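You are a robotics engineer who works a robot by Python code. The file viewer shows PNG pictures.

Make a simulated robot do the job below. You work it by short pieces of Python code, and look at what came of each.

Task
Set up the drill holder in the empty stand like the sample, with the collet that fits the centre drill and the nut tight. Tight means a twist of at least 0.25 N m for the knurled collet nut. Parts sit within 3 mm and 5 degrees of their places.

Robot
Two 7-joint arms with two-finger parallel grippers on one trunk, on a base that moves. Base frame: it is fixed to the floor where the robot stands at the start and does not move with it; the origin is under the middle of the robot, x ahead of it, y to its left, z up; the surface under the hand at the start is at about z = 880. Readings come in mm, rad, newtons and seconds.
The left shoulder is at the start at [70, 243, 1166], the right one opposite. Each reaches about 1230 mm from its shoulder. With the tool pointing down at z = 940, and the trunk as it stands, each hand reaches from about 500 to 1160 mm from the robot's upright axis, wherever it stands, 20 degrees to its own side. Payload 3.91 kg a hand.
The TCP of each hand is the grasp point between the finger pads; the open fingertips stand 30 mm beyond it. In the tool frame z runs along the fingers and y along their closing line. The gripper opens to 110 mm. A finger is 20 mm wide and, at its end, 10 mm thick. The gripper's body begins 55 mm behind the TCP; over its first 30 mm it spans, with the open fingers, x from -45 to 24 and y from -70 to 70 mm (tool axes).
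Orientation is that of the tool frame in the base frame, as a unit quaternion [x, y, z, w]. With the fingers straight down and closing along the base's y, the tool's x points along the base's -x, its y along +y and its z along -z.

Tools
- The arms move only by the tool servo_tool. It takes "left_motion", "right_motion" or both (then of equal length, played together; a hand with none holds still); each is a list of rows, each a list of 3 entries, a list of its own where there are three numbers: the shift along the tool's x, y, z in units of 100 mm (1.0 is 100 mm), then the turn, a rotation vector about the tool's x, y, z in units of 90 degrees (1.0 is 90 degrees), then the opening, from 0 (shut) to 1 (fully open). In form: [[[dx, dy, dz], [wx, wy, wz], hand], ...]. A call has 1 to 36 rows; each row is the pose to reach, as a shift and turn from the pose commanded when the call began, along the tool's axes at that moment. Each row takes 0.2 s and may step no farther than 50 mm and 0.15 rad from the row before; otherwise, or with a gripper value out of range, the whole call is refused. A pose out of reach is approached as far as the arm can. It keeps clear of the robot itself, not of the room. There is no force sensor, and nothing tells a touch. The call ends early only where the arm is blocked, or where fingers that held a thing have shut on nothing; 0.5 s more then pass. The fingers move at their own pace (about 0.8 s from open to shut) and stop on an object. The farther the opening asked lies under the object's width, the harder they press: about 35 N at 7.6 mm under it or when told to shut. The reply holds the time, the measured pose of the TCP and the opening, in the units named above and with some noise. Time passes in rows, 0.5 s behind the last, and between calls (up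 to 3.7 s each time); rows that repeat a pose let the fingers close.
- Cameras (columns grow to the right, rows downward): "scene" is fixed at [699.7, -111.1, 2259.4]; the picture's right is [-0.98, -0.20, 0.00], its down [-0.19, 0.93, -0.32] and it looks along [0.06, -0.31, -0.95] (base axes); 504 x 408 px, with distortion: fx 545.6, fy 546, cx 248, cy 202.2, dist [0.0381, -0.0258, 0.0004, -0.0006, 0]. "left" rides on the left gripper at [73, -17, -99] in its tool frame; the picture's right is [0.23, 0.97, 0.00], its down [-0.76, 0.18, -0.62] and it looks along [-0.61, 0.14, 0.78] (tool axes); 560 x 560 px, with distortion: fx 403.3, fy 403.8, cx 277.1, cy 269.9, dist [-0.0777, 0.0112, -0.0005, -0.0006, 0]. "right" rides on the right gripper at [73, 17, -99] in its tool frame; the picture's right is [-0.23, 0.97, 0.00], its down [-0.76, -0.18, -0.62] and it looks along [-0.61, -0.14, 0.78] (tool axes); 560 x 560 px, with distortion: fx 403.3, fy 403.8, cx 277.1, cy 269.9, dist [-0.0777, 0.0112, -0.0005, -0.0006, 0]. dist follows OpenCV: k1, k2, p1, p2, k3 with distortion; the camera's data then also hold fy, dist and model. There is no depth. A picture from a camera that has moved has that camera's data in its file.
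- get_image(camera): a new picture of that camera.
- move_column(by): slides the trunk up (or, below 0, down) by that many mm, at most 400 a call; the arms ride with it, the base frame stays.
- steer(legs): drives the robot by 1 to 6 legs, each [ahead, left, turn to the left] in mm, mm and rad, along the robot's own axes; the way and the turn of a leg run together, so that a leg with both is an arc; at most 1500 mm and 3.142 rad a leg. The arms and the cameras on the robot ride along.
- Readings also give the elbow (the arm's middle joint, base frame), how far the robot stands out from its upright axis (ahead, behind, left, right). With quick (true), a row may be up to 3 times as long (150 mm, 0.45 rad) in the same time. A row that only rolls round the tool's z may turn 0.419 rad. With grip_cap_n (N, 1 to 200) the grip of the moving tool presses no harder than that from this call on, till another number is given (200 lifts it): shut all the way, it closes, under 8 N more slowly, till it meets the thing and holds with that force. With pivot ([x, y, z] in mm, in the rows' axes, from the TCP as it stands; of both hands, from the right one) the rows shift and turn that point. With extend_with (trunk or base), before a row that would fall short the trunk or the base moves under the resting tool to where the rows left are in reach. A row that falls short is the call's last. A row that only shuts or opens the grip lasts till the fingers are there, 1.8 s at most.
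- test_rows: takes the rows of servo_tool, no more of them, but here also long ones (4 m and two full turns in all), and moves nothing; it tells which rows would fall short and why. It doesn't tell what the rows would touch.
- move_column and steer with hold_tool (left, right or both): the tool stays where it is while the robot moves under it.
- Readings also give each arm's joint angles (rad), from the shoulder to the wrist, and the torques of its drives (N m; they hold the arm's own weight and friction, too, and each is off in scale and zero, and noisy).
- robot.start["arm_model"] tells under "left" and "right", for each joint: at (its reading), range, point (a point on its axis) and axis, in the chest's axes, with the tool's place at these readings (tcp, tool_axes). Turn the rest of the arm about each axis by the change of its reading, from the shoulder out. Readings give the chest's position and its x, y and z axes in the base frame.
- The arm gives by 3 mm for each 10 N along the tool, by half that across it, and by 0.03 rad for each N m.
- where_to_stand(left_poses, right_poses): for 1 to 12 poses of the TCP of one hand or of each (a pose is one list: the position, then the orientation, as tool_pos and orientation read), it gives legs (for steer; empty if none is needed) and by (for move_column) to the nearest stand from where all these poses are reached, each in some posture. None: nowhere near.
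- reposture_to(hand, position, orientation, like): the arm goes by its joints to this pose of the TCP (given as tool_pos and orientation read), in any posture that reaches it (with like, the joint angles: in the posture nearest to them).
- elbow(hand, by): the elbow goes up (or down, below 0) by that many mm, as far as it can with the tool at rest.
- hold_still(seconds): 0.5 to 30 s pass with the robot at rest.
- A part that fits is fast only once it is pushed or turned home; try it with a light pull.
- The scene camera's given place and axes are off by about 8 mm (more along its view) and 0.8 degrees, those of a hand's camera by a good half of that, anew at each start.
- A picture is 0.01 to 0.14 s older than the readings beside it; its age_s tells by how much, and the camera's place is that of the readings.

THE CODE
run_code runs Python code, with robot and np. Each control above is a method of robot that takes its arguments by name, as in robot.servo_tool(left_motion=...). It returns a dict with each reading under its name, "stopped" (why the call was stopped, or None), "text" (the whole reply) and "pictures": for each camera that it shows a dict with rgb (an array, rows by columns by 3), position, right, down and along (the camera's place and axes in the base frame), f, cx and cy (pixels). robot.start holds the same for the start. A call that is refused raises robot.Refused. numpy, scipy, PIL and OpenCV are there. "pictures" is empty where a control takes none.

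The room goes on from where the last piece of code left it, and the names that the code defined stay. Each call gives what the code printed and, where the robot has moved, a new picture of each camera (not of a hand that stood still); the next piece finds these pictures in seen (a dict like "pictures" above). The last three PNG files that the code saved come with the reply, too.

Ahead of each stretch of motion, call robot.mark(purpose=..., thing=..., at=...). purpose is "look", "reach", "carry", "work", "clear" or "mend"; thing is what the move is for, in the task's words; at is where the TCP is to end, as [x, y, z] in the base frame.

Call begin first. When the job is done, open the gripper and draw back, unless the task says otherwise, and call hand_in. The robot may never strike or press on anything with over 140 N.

Request:
begin()

```text
The code runs in /workdir/runs/start0.
time: 0.0
left_tool_pos: [637.0, -76.1, 1235.1]
left_orientation: [-0.001, 1.0, 0.001, -0.001]
left_gripper_width: 110.0
left_joint angles: [1.756, 0.36, -1.262, 1.838, -1.302, 1.876, -1.595]
left_joint torques: [47.15, -1.15, 15.85, -2.32, 0.05, -0.51, 0.22]
left_elbow: [575.0, 398.9, 1274.1]
right_tool_pos: [245.7, -770.1, 1153.2]
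right_orientation: [0.0, 1.0, 0.001, -0.001]
right_gripper_width: 110.1
right_joint angles: [1.883, 0.208, 1.312, 2.112, 1.218, 1.576, 0.782]
right_joint torques: [34.86, -8.8, -18.95, -5.5, 0.05, 0.22, -0.52]
right_elbow: [566.3, -388.3, 1335.4]
trunk travel left (down, up): [-611.0, 329.0]
robot x, y, heading: [2.9, 3.7, -0.001]
stands out: [701.0, 270.0, 478.0, 839.0]
chest position: [10.7, -2.1, 1164.8]
chest axes: [[1.0, 0.0, -0.0093], [0.0, 1.0, 0.0026], [0.0093, -0.0026, 1.0]]
at 0 s; pictures: scene, right, left
```

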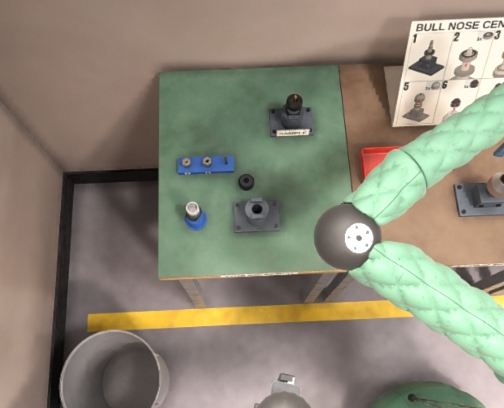

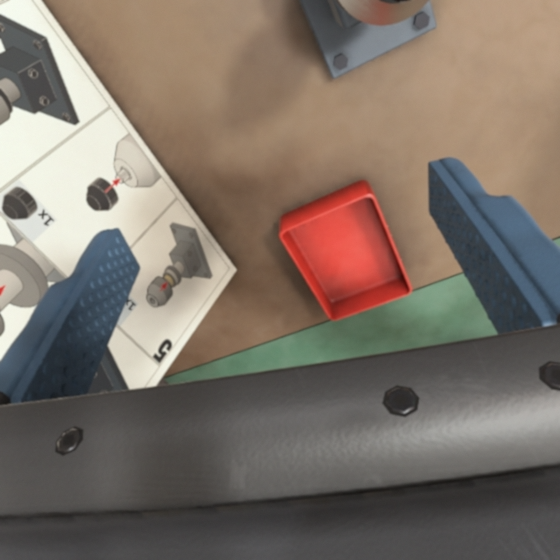

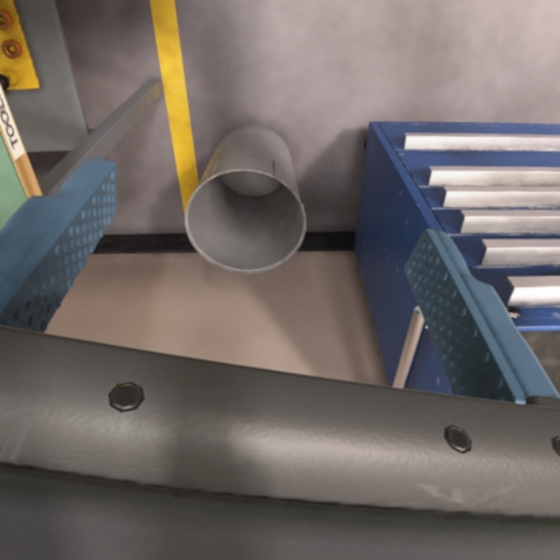

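```python
from PIL import Image
import cv2
s=robot.start
print(s.keys())
print({k:(v if k!='rgb' else v.shape) for k,v in s['pictures']['scene'].items()})
print({k:(v if k!='rgb' else v.shape) for k,v in s['pictures']['right'].items()})
print(s['arm_model'])
ims=[robot.get_image(camera='scene') for i in range(8)]
print(ims[0].keys())
print(ims[0]['text'])
```

```text
dict_keys(['stopped', 'text', 'time', 'left_tool_pos', 'left_orientation', 'left_gripper_width', 'left_joint angles', 'left_joint torques', 'left_elbow', 'right_tool_pos', 'right_orientation', 'right_gripper_width', 'right_joint angles', 'right_joint torques', 'right_elbow', 'trunk travel left (down, up)', 'robot x, y, heading', 'stands out', 'chest position', 'chest axes', 'pictures', 'arm_model'])
{'position': array([ 699.7, -111.1, 2259.4]), 'right': array([-0.9797, -0.2007,  0.    ]), 'down': array([-0.1902,  0.9288, -0.3181]), 'along': array([ 0.0638, -0.3116, -0.9481]), 'f': 545.6, 'cx': 248.0, 'cy': 202.2, 'fy': 546.0, 'dist': array([ 0.0381, -0.0258,  0.0004, -0.0006,  0.    ]), 'model': 'radial', 'age_s': 0.035, 'rgb': (408, 504, 3)}
{'position': array([ 173.4, -752. , 1251.6]), 'right': array([2.269e-01, 9.740e-01, 6.000e-04]), 'down': array([ 0.7619, -0.1779,  0.6228]), 'along': array([ 0.6066, -0.1409, -0.7824]), 'f': 403.3, 'cx': 277.1, 'cy': 269.9, 'fy': 403.8, 'dist': array([-0.0777,  0.0112, -0.0005, -0.0006,  0.    ]), 'model': 'radial', 'age_s': 0.03, 'rgb': (560, 560, 3)}
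{'left': {'at': [1.7551, 0.36024, -1.2624, 1.83853, -1.30271, 1.87571, -1.59593], 'range': [[-1.15192, 2.96706], [-0.40143, 2.56563], [-2.56563, 2.56563], [0.03491, 2.51327], [-2.86234, 2.86234], [-2.00713, 2.00713], [-3.00197, 3.00197]], 'point': [[59.2, 158.9, 0.9], [59.2, 245.6, 0.7], [208.2, 302.8, 29.7], [565.9, 403.4, 111.1], [604.4, 255.1, 169.7], [610.7, -68.2, 273.0], [611.7, -68.4, 218.0]], 'axis': [[0.0, -1.0, 0.0026], [-0.1924, 0.0026, 0.9813], [-0.9183, -0.3529, -0.1791], [0.2883, -0.2864, -0.9137], [-0.0187, 0.9524, -0.3044], [0.9995, 0.0252, 0.0176], [-0.0177, 0.004, 0.9998]], 'slides': [False, False, False, False, False, False, False], 'tcp': [614.1, -68.9, 83.0], 'tool_axes': [[-0.9998, -0.0001, -0.0177], [0.0, 1.0, -0.004], [0.0177, -0.004, -0.9998]]}, 'right': {'at': [1.88286, 0.20822, 1.31231, 2.11185, 1.21841, 1.57621, 0.78208], 'range': [[-1.15192, 2.96706], [-0.40143, 2.56563], [-2.56563, 2.56563], [0.03491, 2.51327], [-2.86234, 2.86234], [-2.00713, 2.00713], [-3.00197, 3.00197]], 'point': [[59.2, -152.8, 1.7], [59.2, -239.4, 1.9], [209.8, -272.8, 52.2], [551.2, -385.9, 176.1], [462.1, -523.0, 188.9], [221.2, -762.1, 187.6], [222.1, -762.3, 132.7]], 'axis': [[0.0, -1.0, 0.0026], [0.3159, -0.0025, -0.9488], [0.9283, -0.2059, 0.3096], [0.2553, -0.2525, -0.9333], [-0.7098, -0.7044, -0.0036], [0.7043, -0.7098, 0.0149], [0.0169, -0.0043, -0.9998]], 'slides': [False, False, False, False, False, False, False], 'tcp': [224.4, -762.9, -2.3], 'tool_axes': [[-0.9999, 0.0004, -0.0169], [0.0005, 1.0, -0.0043], [0.0169, -0.0043, -0.9998]]}}
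dict_keys(['stopped', 'text', 'taken', 'pictures'])
taken
at 0 s; pictures: none, as the robot has not moved
```

```python
print(ims[0]['taken'], ims[0]['pictures'].keys())
A=np.mean([i['pictures']['scene']['rgb'].astype(float) for i in ims],0)
print(np.abs(ims[0]['pictures']['scene']['rgb'].astype(float)-ims[1]['pictures']['scene']['rgb']).mean())
def crop(rgb,x0,y0,x1,y1,k,name):
    im=Image.fromarray(np.clip(rgb,0,255).astype(np.uint8)).crop((x0,y0,x1,y1)).resize(((x1-x0)*k,(y1-y0)*k),Image.BICUBIC); im.save(name)
crop(A,150,60,350,290,5,'a.png')
crop(A,170,140,290,240,9,'b.png')
crop(A,0,0,504,408,2,'c.png')
```

```text
dict_keys(['scene'])
0.8364926989314244
at 0 s; pictures: a.png, b.png, c.png
```

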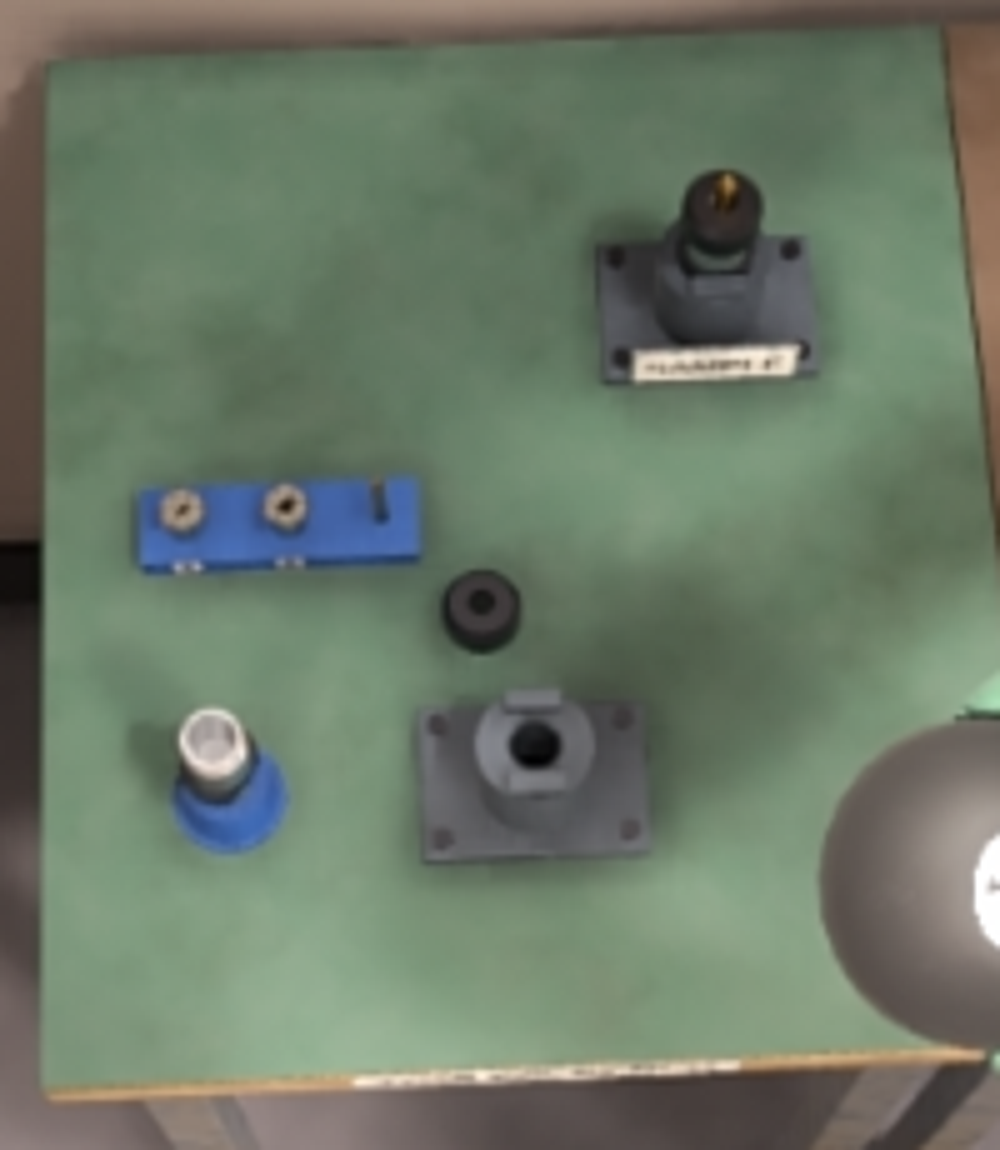

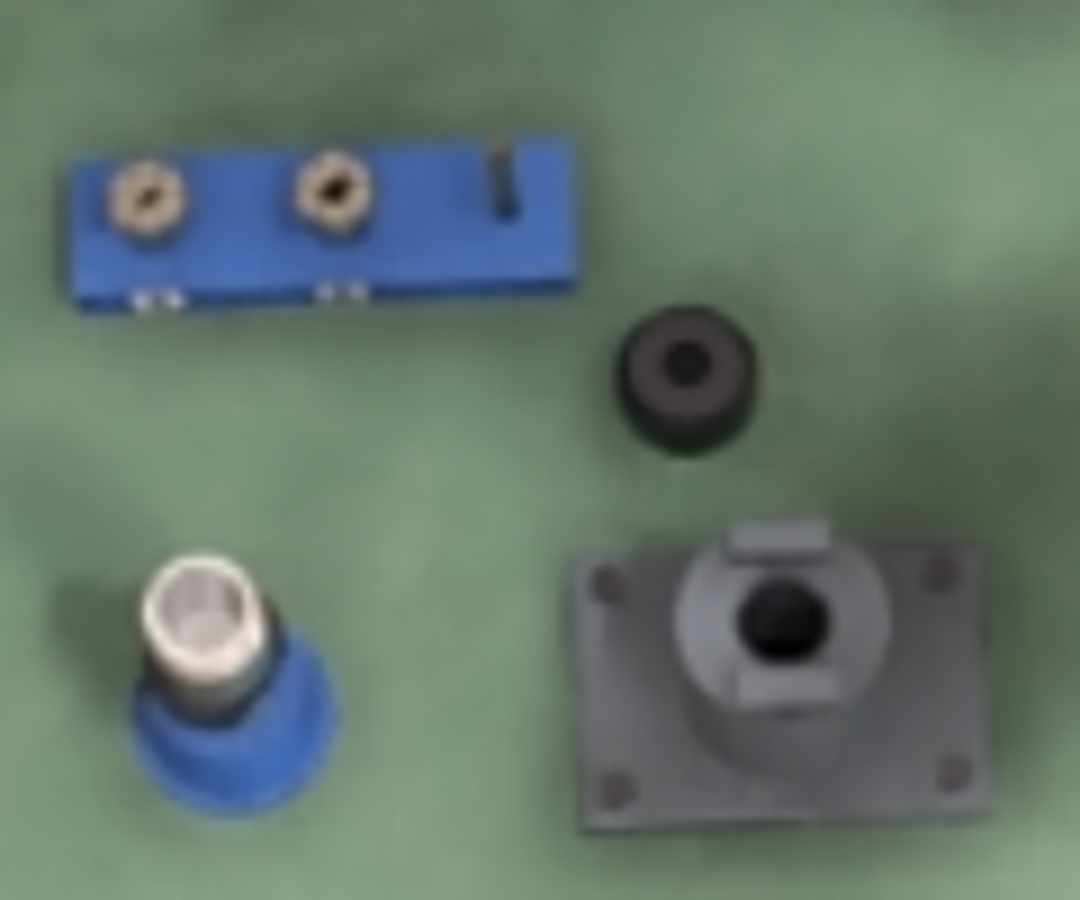

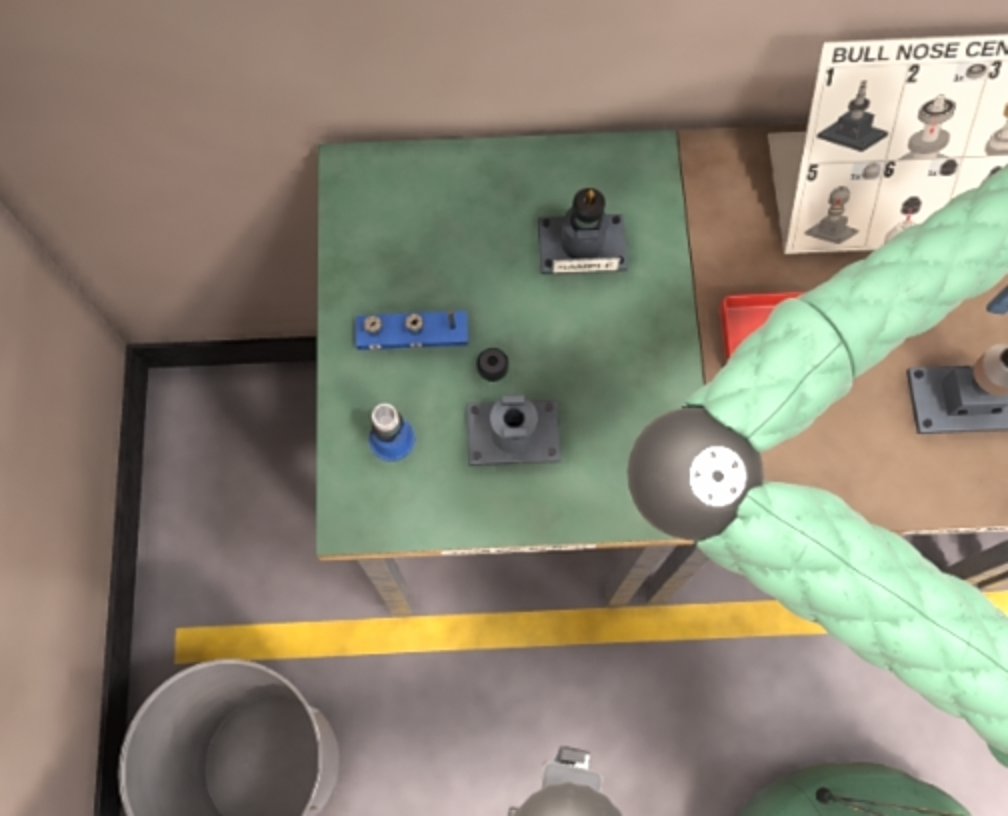

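```python
from scipy.spatial.transform import Rotation as Rot
np.set_printoptions(precision=2,suppress=True,linewidth=160)
def KD(p):
    return np.array([[p['f'],0,p['cx']],[0,p.get('fy',p['f']),p['cy']],[0,0,1.]]),np.array(p['dist'],float)
def CR(p): return np.array([p['right'],p['down'],p['along']]).T
def ray(p,u,v):
    K,D=KD(p)
    x=cv2.undistortPointsIter(np.array([[[u,v]]],float),K,D,None,None,(3,100,1e-10))[0,0]
    d=CR(p)@np.array([x[0],x[1],1.]); return d/np.linalg.norm(d)
def atz(p,u,v,z):
    d=ray(p,u,v); o=np.array(p['position']); return o+d*(z-o[2])/d[2]
def proj(p,X):
    K,D=KD(p); X=np.atleast_2d(np.array(X,float)); c=(X-p['position'])@CR(p)
    return cv2.projectPoints(c,np.zeros(3),np.zeros(3),K,D)[0][:,0]
S=dict(ims[0]['pictures']['scene']); S['rgb']=A
for n,(u,v,z) in dict(tFL=(159,278,880),tBL=(159.5,72,880),tBR=(338.5,65,880),tFR=(345,270,880),
  standFL=(234.5,231.5,890),standFR=(279.5,229.7,890),standBL=(234,201,890),standBR=(279,199.7,890),standhole=(256.6,208.5,940),
  nut=(245.8,180,905),holdertop=(191.8,207.5,980),cup=(195.7,219,885),col1=(186,161.5,915),col2=(206.7,160.6,915),drill=(225.9,163,900),
  rackFL=(178,172.5,900),rackFR=(233.5,170.3,900),rackBL=(177.5,157.5,900),sample=(294.3,100.5,1000),sFL=(270.5,136,890),sFR=(313.5,134.5,890)).items():
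    print(n,atz(S,u,v,z))
```

```text
tFL [ 973.47 -320.01  880.  ]
tBL [1122.5  -901.64  880.  ]
tBR [  619.27 -1028.56   880.  ]
tFR [ 512.95 -435.3   880.  ]
standFL [ 810.13 -475.46  890.  ]
standFR [ 696.39 -503.71  890.  ]
standBL [ 828.86 -557.    890.  ]
standBR [ 712.73 -584.51  890.  ]
standhole [ 763.69 -532.59  940.  ]
nut [ 809.02 -615.91  905.  ]
holdertop [ 918.69 -490.32  980.  ]
cup [ 917.52 -489.63  885.  ]
col1 [ 974.86 -631.76  915.  ]
col2 [ 921.48 -645.37  915.  ]
drill [ 871.78 -654.91  900.  ]
rackFL [ 991.38 -602.34  900.  ]
rackFR [ 847.33 -638.36  900.  ]
rackBL [1003.13 -644.3   900.  ]
sample [ 722.55 -821.48 1000.  ]
sFL [ 769.65 -762.18  890.  ]
sFR [ 654.24 -790.39  890.  ]
at 0 s; pictures: none, as the robot has not moved
```

```python
import pickle
R0=np.diag([-1.,1,-1])
def Ry(deg): return Rot.from_euler('z',deg,degrees=True).as_matrix()@R0
def quat(R): return list(Rot.from_matrix(R).as_quat())
pr=s['pictures']['right']
Rt=Rot.from_quat(s['right_orientation']).as_matrix()
camT=Rt.T@(pr['position']-s['right_tool_pos']); camR=Rt.T@CR(pr)
print(camT,camR)
def vcam(pos,R):
    p=dict(pr); p['position']=np.array(pos)+R@camT; C=R@camR
    p['right'],p['down'],p['along']=C[:,0],C[:,1],C[:,2]; return p
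P=dict(sample=[722,-820,1000],samplebase=[722,-820,890],stand=[764,-533,940],nut=[809,-616,905],holder=[918,-490,980],col1=[975,-632,915],col2=[921,-645,915],drill=[872,-655,920])
for pos,yaw in [([560,-700,1120],-10),([600,-720,1100],-20),([700,-580,1090],10),([800,-560,1060],0),([880,-500,1050],14)]:
    c=vcam(pos,Ry(yaw)); print(pos,yaw,{k:tuple(proj(c,v)[0].round().astype(int).tolist()) for k,v in P.items()})
for yaw in (14,-76):
    print(robot.where_to_stand(right_poses=[[918,-490,1000]+quat(Ry(yaw)),[918,-490,1100]+quat(Ry(yaw)),[975,-632,930]+quat(Ry(yaw)),[975,-632,1050]+quat(Ry(yaw)),[764,-533,1000]+quat(Ry(yaw)),[809,-616,912]+quat(Ry(yaw))])['text'])
```

```text
[ 72.5   18.3  -98.22] [[-0.23 -0.76 -0.61]
 [ 0.97 -0.18 -0.14]
 [ 0.   -0.62  0.78]]
[560, -700, 1120] -10 {'sample': (220, 359), 'samplebase': (232, 276), 'stand': (543, 247), 'nut': (444, 285), 'holder': (604, 371), 'col1': (452, 384), 'col2': (436, 363), 'drill': (422, 343)}
[600, -720, 1100] -20 {'sample': (253, 347), 'samplebase': (258, 258), 'stand': (620, 164), 'nut': (502, 233), 'holder': (716, 308), 'col1': (526, 350), 'col2': (504, 327), 'drill': (484, 306)}
[700, -580, 1090] 10 {'sample': (-136, 214), 'samplebase': (-27, 142), 'stand': (348, 200), 'nut': (240, 232), 'holder': (394, 380), 'col1': (242, 367), 'col2': (223, 333), 'drill': (204, 301)}
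[800, -560, 1060] 0 {'sample': (-321, 151), 'samplebase': (-130, 86), 'stand': (312, 43), 'nut': (194, 141), 'holder': (428, 309), 'col1': (241, 330), 'col2': (207, 287), 'drill': (170, 244)}
[880, -500, 1050] 14 {'sample': (-24234, -12175), 'samplebase': (-620, -380), 'stand': (190, -169), 'nut': (48, -28), 'holder': (293, 236), 'col1': (91, 249), 'col2': (50, 181), 'drill': (2, 107)}
legs: [[150.0, -75.0, 0.0]]
by: 0.0
legs: [[150.0, -75.0, 0.0]]
by: 0.0
at 0 s; pictures: scene
```

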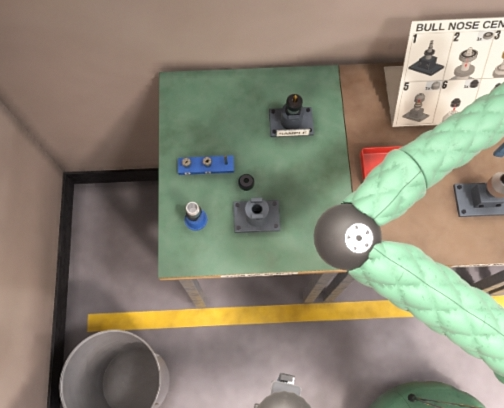

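```python
cur=dict(p=np.array(s['right_tool_pos'],float),R=Ry(0),g=1.0)
def row(p,R,g,base=None):
    b=base or cur
    d=b['R'].T@(np.array(p,float)-b['p'])/100
    w=Rot.from_matrix(b['R'].T@R).as_rotvec()/(np.pi/2)
    return [d.tolist(),w.tolist(),float(g)]
for p in ([918,-490,1000],[918,-490,1100],[975,-632,930],[975,-632,1050],[921,-645,930],[764,-533,1000]):
    for yaw in (14,-76):
        r=robot.test_rows(right_motion=[row(p,Ry(yaw),1)])
        print(p,yaw,r['text'].replace('\n',' | '), robot.where_to_stand(right_poses=[p+quat(Ry(yaw))])['legs'])
```

```text
[918, -490, 1000] 14 every row is in reach [[75.0, 0.0, 0.0]]
[918, -490, 1000] -76 right hand would fall short: row 1 (row 1: joint 7 at its end (1 is at the shoulder); short by 136.0 mm and 0.244 rad; another posture of the arm reaches the last pose; with extend_with the robot looks for a place from which the rows are in reach) [[75.0, 0.0, 0.0]]
[918, -490, 1100] 14 every row is in reach [[75.0, 0.0, 0.0]]
[918, -490, 1100] -76 right hand would fall short: row 1 (row 1: the arm would meet the other arm; short by 135.0 mm and 0.244 rad; another posture of the arm reaches the last pose; with extend_with the robot looks for a place from which the rows are in reach) [[75.0, 0.0, 0.0]]
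[975, -632, 930] 14 every row is in reach [[150.0, -75.0, 0.0]]
[975, -632, 930] -76 right hand would fall short: row 1 (row 1: joint 7 at its end (1 is at the shoulder); short by 154.0 mm and 0.262 rad; another posture of the arm reaches the last pose; with extend_with the robot looks for a place from which the rows are in reach) [[150.0, -75.0, 0.0]]
[975, -632, 1050] 14 every row is in reach [[150.0, -75.0, 0.0]]
[975, -632, 1050] -76 right hand would fall short: row 1 (row 1: joint 7 at its end (1 is at the shoulder); short by 151.0 mm and 0.262 rad; another posture of the arm reaches the last pose; with extend_with the robot looks for a place from which the rows are in reach) [[150.0, -75.0, 0.0]]
[921, -645, 930] 14 every row is in reach [[150.0, 0.0, 0.0]]
[921, -645, 930] -76 right hand would fall short: row 1 (row 1: joint 7 at its end (1 is at the shoulder); short by 120.0 mm and 0.227 rad; another posture of the arm reaches the last pose; with extend_with the robot looks for a place from which the rows are in reach) [[150.0, 0.0, 0.0]]
[764, -533, 1000] 14 every row is in reach []
[764, -533, 1000] -76 right hand would fall short: row 1 (row 1: joint 2, 7 at its end (1 is at the shoulder); short by 45.0 mm and 0.105 rad; another posture of the arm reaches the last pose; with extend_with the robot looks for a place from which the rows are in reach) []
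at 0 s; pictures: scene
```

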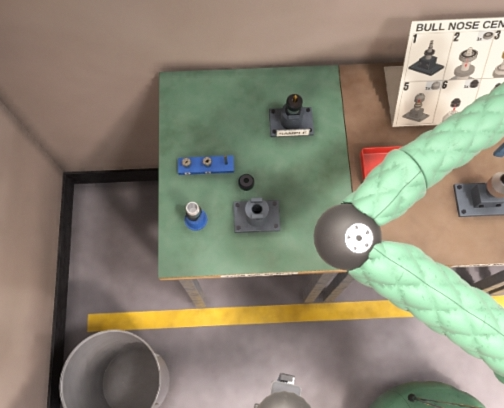

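```python
from scipy.interpolate import PchipInterpolator
cur['yaw']=0.0
LOG=[];PICS=[]
def yaw_of(q):
    R=Rot.from_quat(q).as_matrix()@R0
    return Rot.from_matrix(R).as_euler('xyz',degrees=True)
def report(r):
    print('t',r['time'],'stopped',r['stopped'],'pos',r['right_tool_pos'],'cmd',cur['p'],'rpy',yaw_of(r['right_orientation']),'w',r['right_gripper_width'])
    print('  q',r['right_joint angles'],'tau',r['right_joint torques'])
def plan(wps,vmax=42,wmax=7.5,hold=0,nmin=2):
    # wps: list of (pos,yaw,opening mm)
    pts=np.array([list(cur['p'])+[cur['yaw'],cur['g']]]+[list(p)+[y,g/110] for p,y,g in wps],float)
    d=np.diff(pts,axis=0)
    L=np.maximum(np.maximum(np.linalg.norm(d[:,:3],axis=1)/vmax,np.abs(d[:,3])/wmax),1e-3)
    u=np.r_[0,np.cumsum(L)]
    f=PchipInterpolator(u,pts)
    uu=np.linspace(0,u[-1],600); Q=f(uu); dq=np.diff(Q,axis=0)
    a=np.r_[0,np.cumsum(np.maximum(np.maximum(np.linalg.norm(dq[:,:3],axis=1)/vmax,np.abs(dq[:,3])/wmax),1e-7))]
    n=max(nmin,int(np.ceil(a[-1])))
    while True:
        w=np.minimum(1,np.minimum((np.arange(n)+1)/2.5,(n-np.arange(n))/2.5))
        if w.sum()>=a[-1]: break
        n+=1
    ss=np.cumsum(w)/w.sum()*a[-1]
    Q=f(np.interp(ss,a,uu)); Q[-1]=pts[-1]
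    return np.vstack([Q]+[Q[-1:]]*hold)
def run(Q,**kw):
    assert len(Q)<=36,len(Q)
    rows=[]
    for q in Q:
        d=cur['R'].T@(q[:3]-cur['p'])/100
        rows.append([d.tolist(),[0.,0.,float(-(q[3]-cur['yaw'])/90)],float(np.clip(q[4],0,1))])
    r=robot.servo_tool(right_motion=rows,**kw)
    q=Q[-1]; cur.update(p=np.array(q[:3]),yaw=float(q[3]),R=Ry(q[3]),g=float(q[4]))
    LOG.append((dict(cur),r)); report(r)
    if r['stopped']: print(r['text'])
    return r
def go(wps,vmax=42,wmax=7.5,hold=0,nmin=2,**kw):
    return run(plan(wps,vmax,wmax,hold,nmin),**kw)
def snap(n=8,cam='right'):
    ps=[robot.get_image(camera=cam)['pictures'][cam] for i in range(n)]
    p=dict(ps[-1]); p['rgb']=np.mean([x['rgb'].astype(float) for x in ps],0)
    for k in('position','right','down','along'): p[k]=np.mean([x[k] for x in ps],0)
    if cam=='right':
        p['cmd']=dict(cur); r=LOG[-1][1] if LOG else s
        p['tp']=np.array(r['right_tool_pos']); p['tq']=np.array(r['right_orientation']); p['w']=r['right_gripper_width']
        p['sd']=np.std([x['position'] for x in ps],0)
        PICS.append(p); print('pic',len(PICS)-1,p['position'],p['sd'])
    return p
p0=snap()
c=vcam([630,-765,1100],Ry(-5)); print({k:tuple(proj(c,v)[0].round().astype(int).tolist()) for k,v in P.items()})
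robot.mark(purpose='reach',thing='drill holder (passing the sample)',at=[918,-490,990])
r=go([([630,-765,1100],-5,110)])
p1=snap()
crop(p1['rgb'],0,0,560,420,2,'a.png')
```

```text
pic 0 [ 173.4 -752.  1251.6] [0. 0. 0.]
{'sample': (240, 294), 'samplebase': (249, 210), 'stand': (626, 190), 'nut': (496, 239), 'holder': (667, 347), 'col1': (482, 363), 'col2': (470, 335), 'drill': (460, 308)}
t 3.5 stopped None pos [629.4, -762.7, 1101.1] cmd [ 630. -765. 1100.] rpy [ 0.    0.   -4.93] w 110.1
  q [1.726, -0.031, 1.478, 1.639, 1.417, 1.655, 1.606] tau [50.15, -4.12, -22.21, -2.46, 0.04, 0.08, -0.5]
pic 1 [ 557.6 -739.8 1199.7] [0. 0. 0.]
at 3 s; pictures: scene, right, a.png
```

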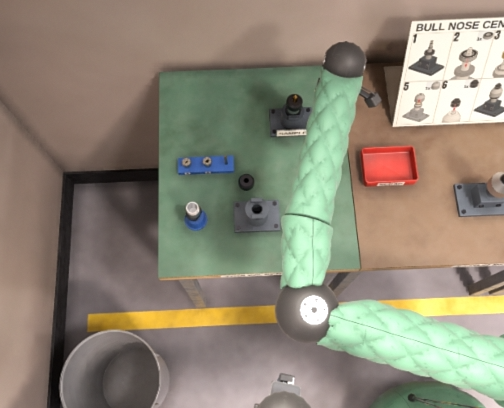

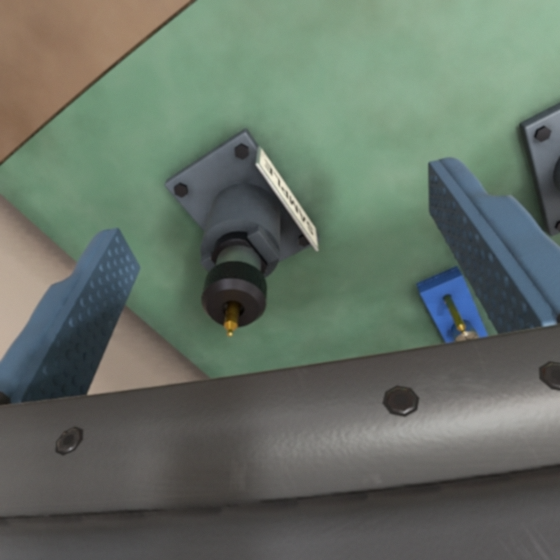

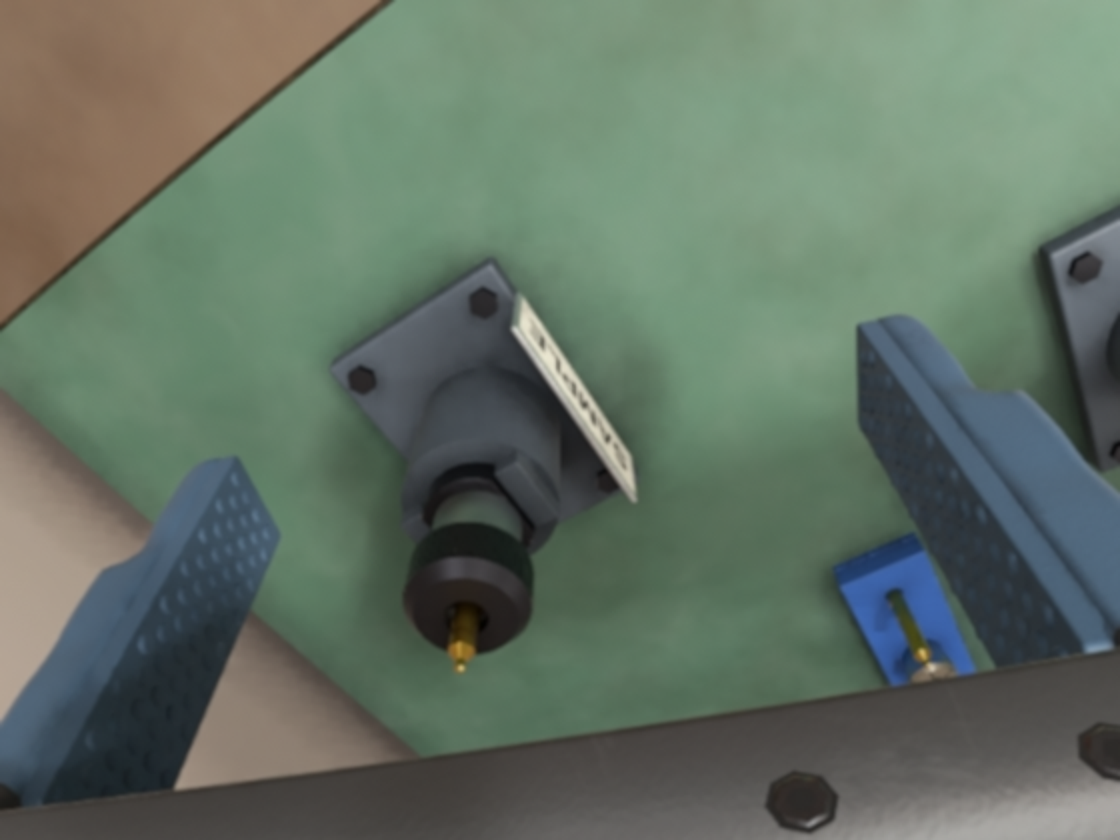

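```python
def zoom(p,x0,y0,x1,y1,k,name,gam=1.0,pts=None,lines=None,grid=True):
    rgb=255*(np.clip(p['rgb'],0,255)/255.)**gam
    im=np.array(Image.fromarray(rgb.astype(np.uint8)).crop((x0,y0,x1,y1)).resize(((x1-x0)*k,(y1-y0)*k),Image.BICUBIC))
    T=lambda q:((np.array(q)-[x0,y0]+0.5)*k-0.5)
    if grid:
        st=10 if k>=4 else 20
        for x in range(-(-x0//st)*st,x1,st):
            X=int(round(T([x,0])[0])); cv2.line(im,(X,0),(X,8),(255,255,0),1); cv2.putText(im,str(x),(X-12,20),0,0.35,(255,255,0),1)
        for y in range(-(-y0//st)*st,y1,st):
            Y=int(round(T([0,y])[1])); cv2.line(im,(0,Y),(8,Y),(255,255,0),1); cv2.putText(im,str(y),(10,Y+4),0,0.35,(255,255,0),1)
    if lines is not None:
        for l in lines: cv2.polylines(im,[np.round(T(l)*16).astype(np.int32)],False,(255,0,0),1,cv2.LINE_AA,4)
    if pts is not None:
        for q in pts: cv2.circle(im,tuple(np.round(T(q)).astype(int).tolist()),2,(255,0,255),-1)
    if name: Image.fromarray(im).save(name)
    return im
zoom(p1,160,120,330,345,5,'a.png',0.7)
zoom(p1,190,205,290,345,8,'b.png',0.6)
```

```text
at 3 s; pictures: a.png, b.png
```

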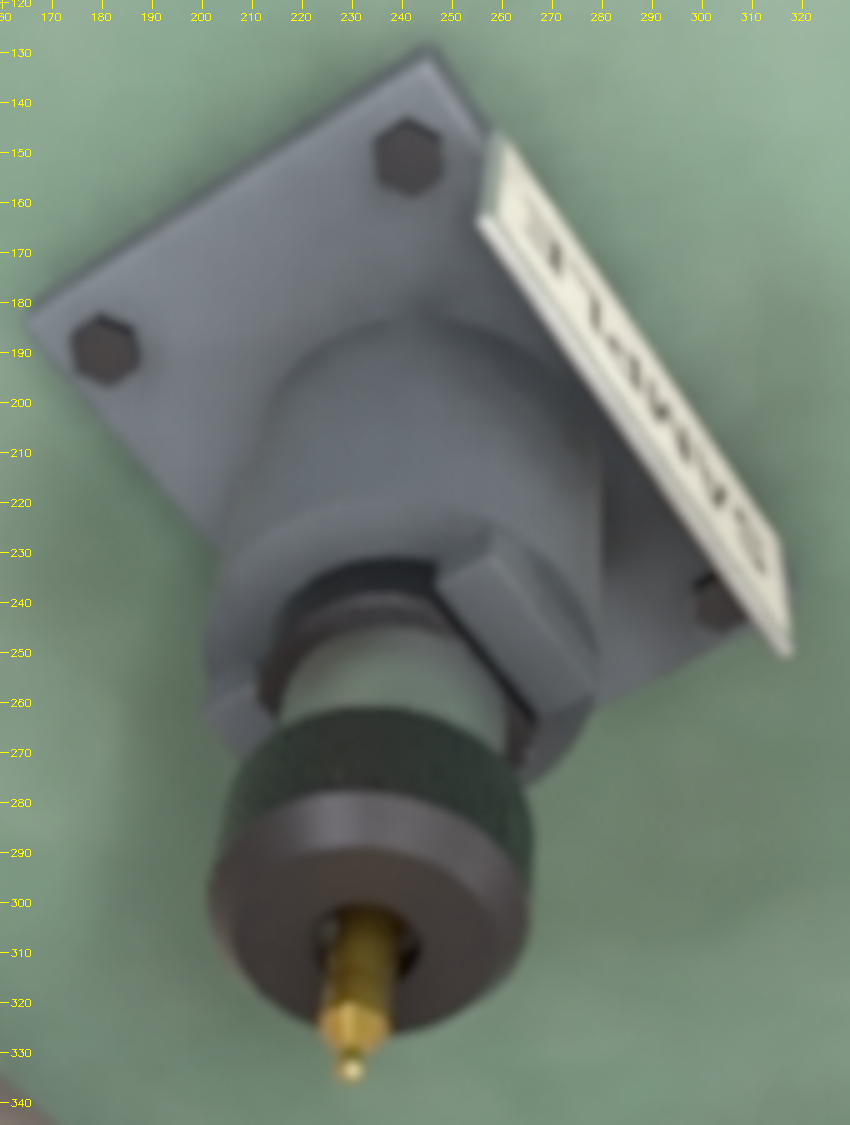

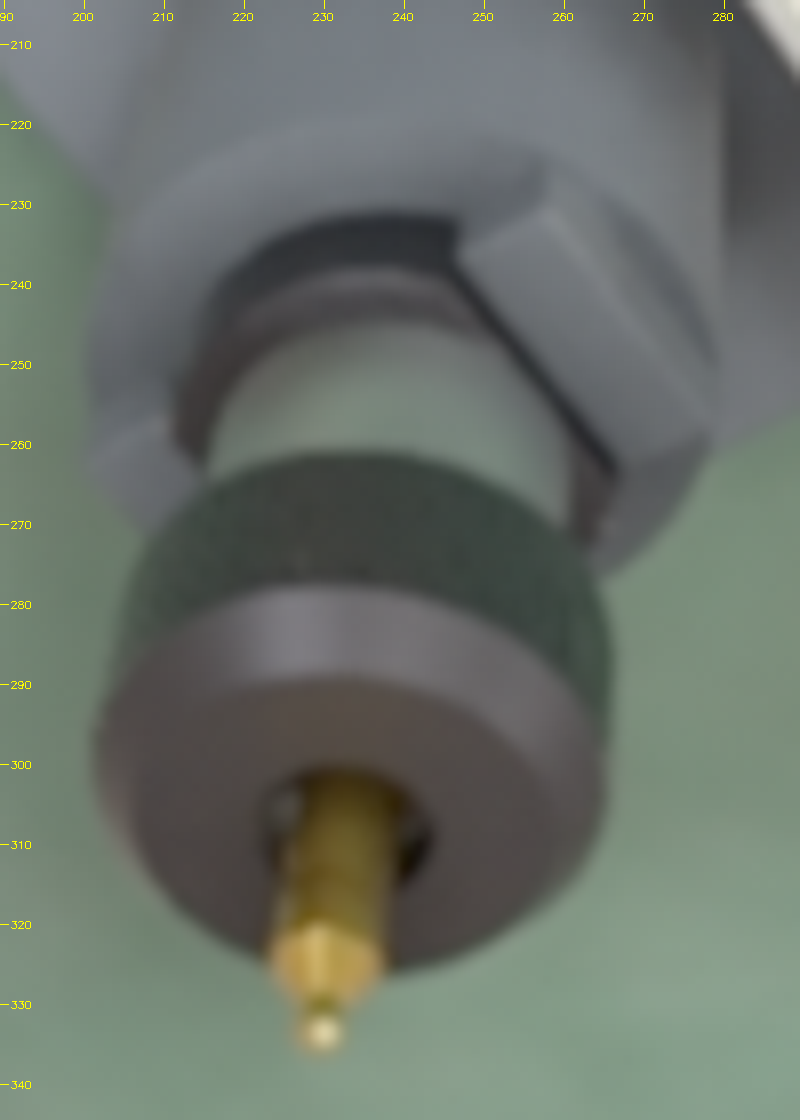

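```python
c=vcam([725,-560,1050],Ry(5)); print({k:tuple(proj(c,v)[0].round().astype(int).tolist()) for k,v in P.items()})
robot.mark(purpose='reach',thing='drill holder (passing the empty stand)',at=[918,-490,990])
r=go([([725,-560,1050],5,110)],hold=1)
p2=snap()
zoom(p2,0,0,560,420,2,'a.png',0.8)
```

```text
{'sample': (-230, 254), 'samplebase': (-85, 162), 'stand': (331, 192), 'nut': (216, 239), 'holder': (407, 399), 'col1': (239, 387), 'col2': (212, 353), 'drill': (185, 319)}
t 7.4 stopped None pos [724.8, -558.2, 1050.7] cmd [ 725. -560. 1050.] rpy [-0.22  0.12  4.7 ] w 110.1
  q [2.194, -0.234, 2.18, 1.763, 0.998, 1.091, 1.862] tau [48.44, -4.67, -16.0, -8.16, 0.15, 0.19, -0.52]
pic 2 [ 649.3 -546.3 1149.7] [0. 0. 0.]
at 7 s; pictures: scene, right, a.png
```

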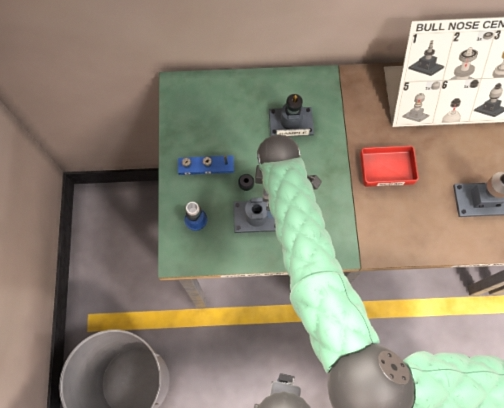

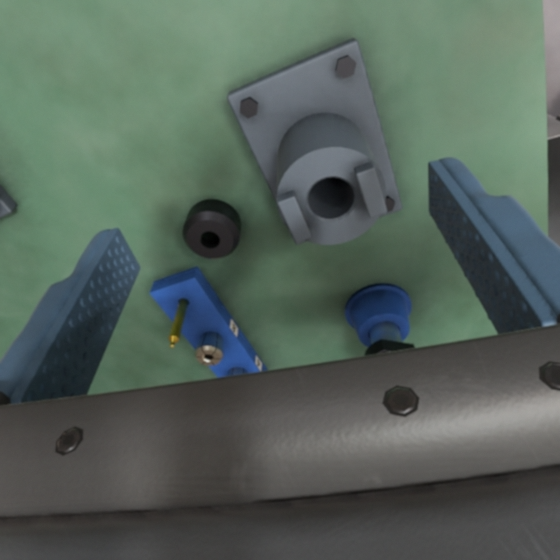

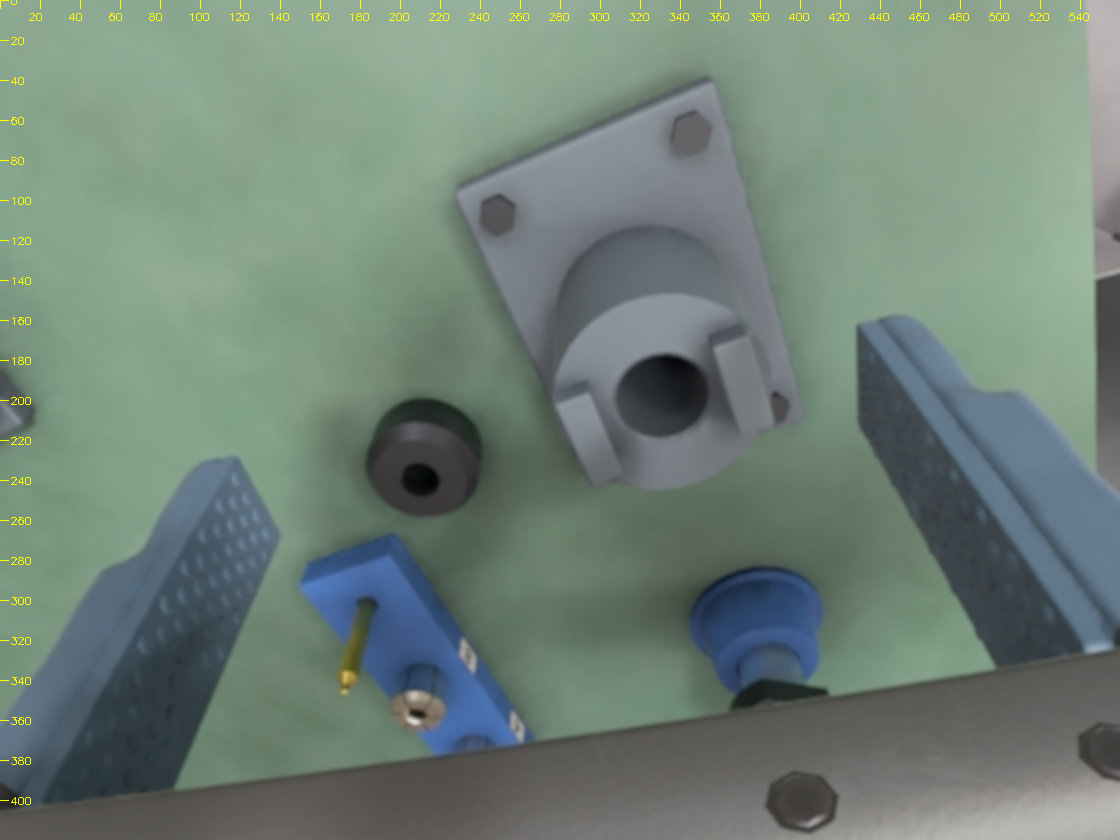

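```python
zoom(p2,220,30,410,255,5,'a.png',0.8)
zoom(p2,140,190,280,385,6,'b.png',0.7)
for pos,yaw in [([830,-530,1040],10),([840,-520,1040],14),([820,-540,1050],10)]:
    c=vcam(pos,Ry(yaw)); print({k:tuple(proj(c,v)[0].round().astype(int).tolist()) for k,v in P.items()})
print(r['text'])
```

```text
{'sample': (-1446, -313), 'samplebase': (-290, -54), 'stand': (258, -13), 'nut': (119, 90), 'holder': (355, 317), 'col1': (156, 316), 'col2': (120, 262), 'drill': (80, 206)}
{'sample': (-4302, -1629), 'samplebase': (-375, -151), 'stand': (244, -43), 'nut': (97, 59), 'holder': (328, 308), 'col1': (126, 300), 'col2': (90, 241), 'drill': (50, 179)}
{'sample': (-811, -108), 'samplebase': (-235, -30), 'stand': (283, 10), 'nut': (145, 102), 'holder': (368, 317), 'col1': (174, 316), 'col2': (141, 264), 'drill': (105, 211)}
time: 7.4
left_tool_pos: [637.2, -74.8, 1235.3]
left_orientation: [-0.001, 1.0, 0.001, -0.001]
left_gripper_width: 110.0
left_joint angles: [1.758, 0.356, -1.264, 1.838, -1.302, 1.876, -1.592]
left_joint torques: [46.44, -1.13, 15.81, -2.0, 0.11, -0.59, 0.16]
left_elbow: [577.9, 396.4, 1272.3]
right_tool_pos: [724.8, -558.2, 1050.7]
right_orientation: [-0.041, 0.999, -0.002, -0.001]
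right_gripper_width: 110.1
right_joint angles: [2.194, -0.234, 2.18, 1.763, 0.998, 1.091, 1.862]
right_joint torques: [48.44, -4.67, -16.0, -8.16, 0.15, 0.19, -0.52]
right_elbow: [517.7, -146.3, 1460.9]
right joints allow a turn about the tool's z of: [0.175, -5.236]
trunk travel left (down, up): [-611.0, 329.0]
robot x, y, heading: [2.9, 3.7, -0.001]
stands out: [785.0, 270.0, 479.0, 629.0]
chest position: [12.1, -1.1, 1164.2]
chest axes: [[0.9999, 0.0001, -0.0106], [-0.0001, 1.0, 0.0006], [0.0106, -0.0006, 0.9999]]
at 7 s; pictures: a.png, b.png
```

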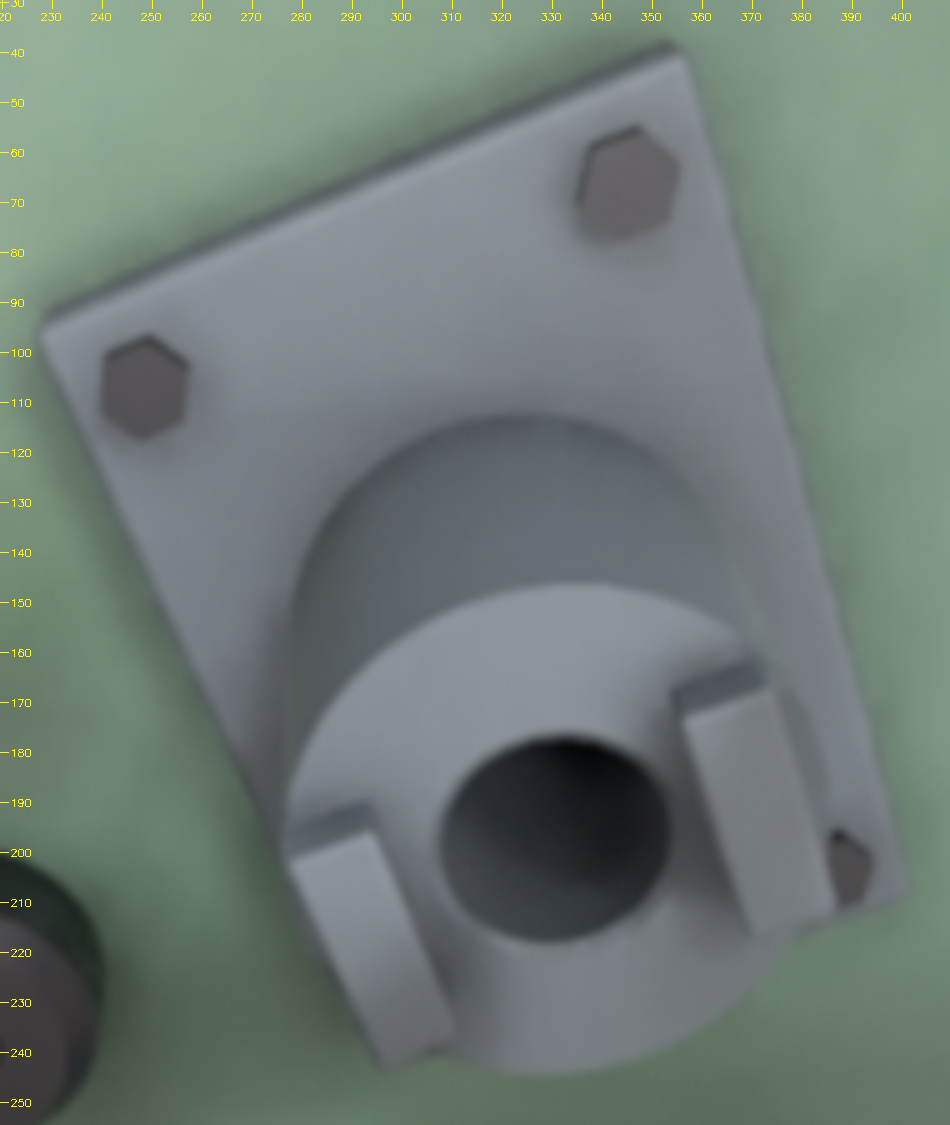

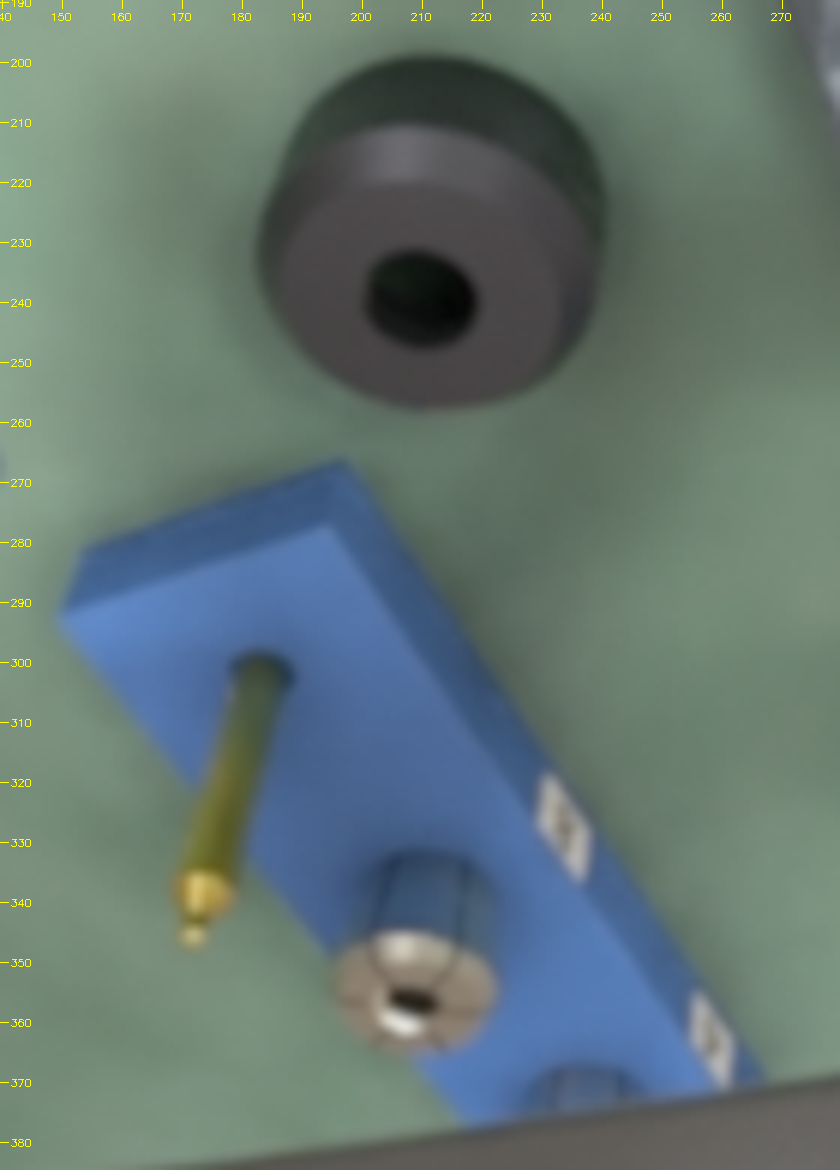

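```python
c=vcam([845,-540,1050],Ry(8)); print({k:tuple(proj(c,v)[0].round().astype(int).tolist()) for k,v in P.items()})
robot.mark(purpose='reach',thing='drill holder',at=[918,-490,990])
r=go([([845,-540,1050],8,110)],hold=1)
p3=snap()
zoom(p3,0,0,560,420,2,'a.png',0.8)
print(r['text'])
```

```text
{'sample': (-1179, -285), 'samplebase': (-267, -66), 'stand': (273, -57), 'nut': (134, 61), 'holder': (377, 282), 'col1': (174, 296), 'col2': (137, 240), 'drill': (96, 182)}
t 9.3 stopped None pos [845.2, -537.8, 1053.1] cmd [ 845. -540. 1050.] rpy [0.25 0.33 7.8 ] w 110.1
  q [2.112, -0.192, 2.217, 1.468, 0.941, 1.176, 2.037] tau [54.24, -3.53, -16.69, -9.89, 0.09, 0.27, -0.45]
pic 3 [ 772.1 -531.1 1149.5] [0. 0. 0.]
time: 9.3
left_tool_pos: [637.2, -74.8, 1235.3]
left_orientation: [-0.001, 1.0, 0.001, -0.001]
left_gripper_width: 110.0
left_joint angles: [1.758, 0.356, -1.264, 1.84, -1.302, 1.878, -1.59]
left_joint torques: [46.26, -1.49, 15.74, -2.95, 0.09, -0.61, 0.16]
left_elbow: [577.9, 396.4, 1272.3]
right_tool_pos: [845.2, -537.8, 1053.1]
right_orientation: [-0.068, 0.998, 0.002, -0.003]
right_gripper_width: 110.1
right_joint angles: [2.112, -0.192, 2.217, 1.468, 0.941, 1.176, 2.037]
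right_joint torques: [54.24, -3.53, -16.69, -9.89, 0.09, 0.27, -0.45]
right_elbow: [540.2, -169.5, 1421.0]
right joints allow a turn about the tool's z of: [0.0, -5.236]
trunk travel left (down, up): [-611.0, 329.0]
robot x, y, heading: [2.9, 3.7, -0.001]
stands out: [911.0, 270.0, 479.0, 609.0]
chest position: [12.6, -1.2, 1164.2]
chest axes: [[0.9999, 0.0001, -0.011], [-0.0001, 1.0, 0.0007], [0.011, -0.0007, 0.9999]]
at 9 s; pictures: scene, right, a.png
```

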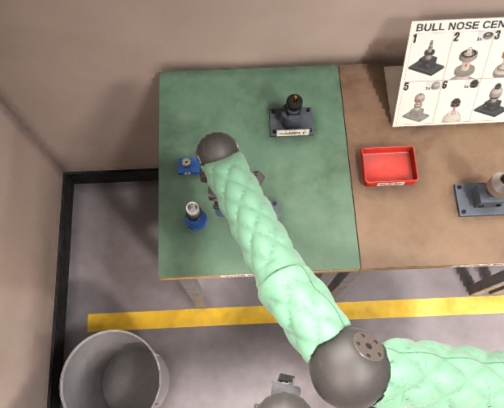

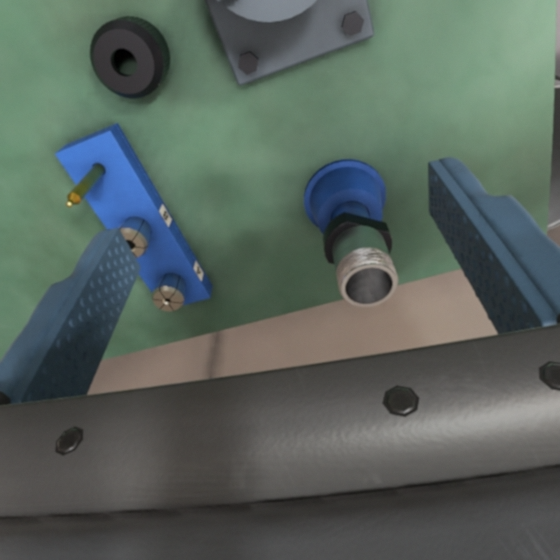

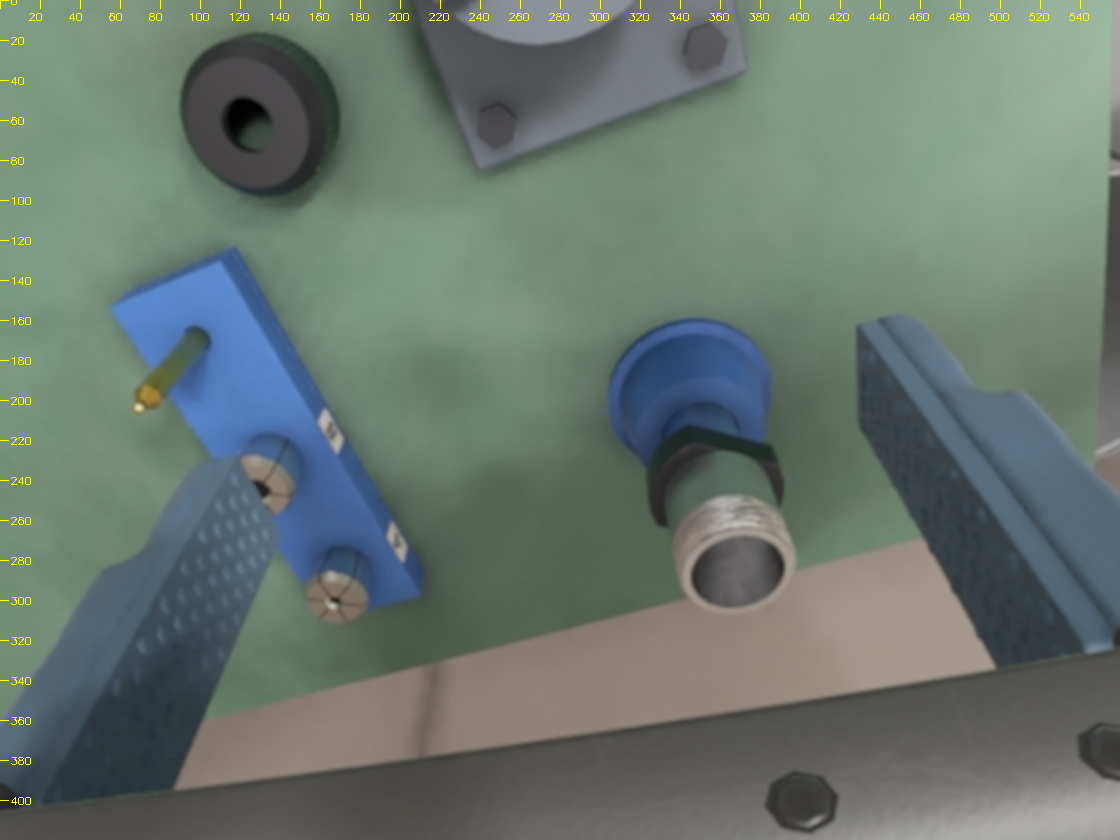

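```python
zoom(p3,295,150,410,315,7,'a.png',0.6)
zoom(p3,45,110,220,320,5,'b.png',0.8)
zoom(p3,80,0,385,110,4,'c.png',0.7)
```

```text
at 9 s; pictures: a.png, b.png, c.png
```

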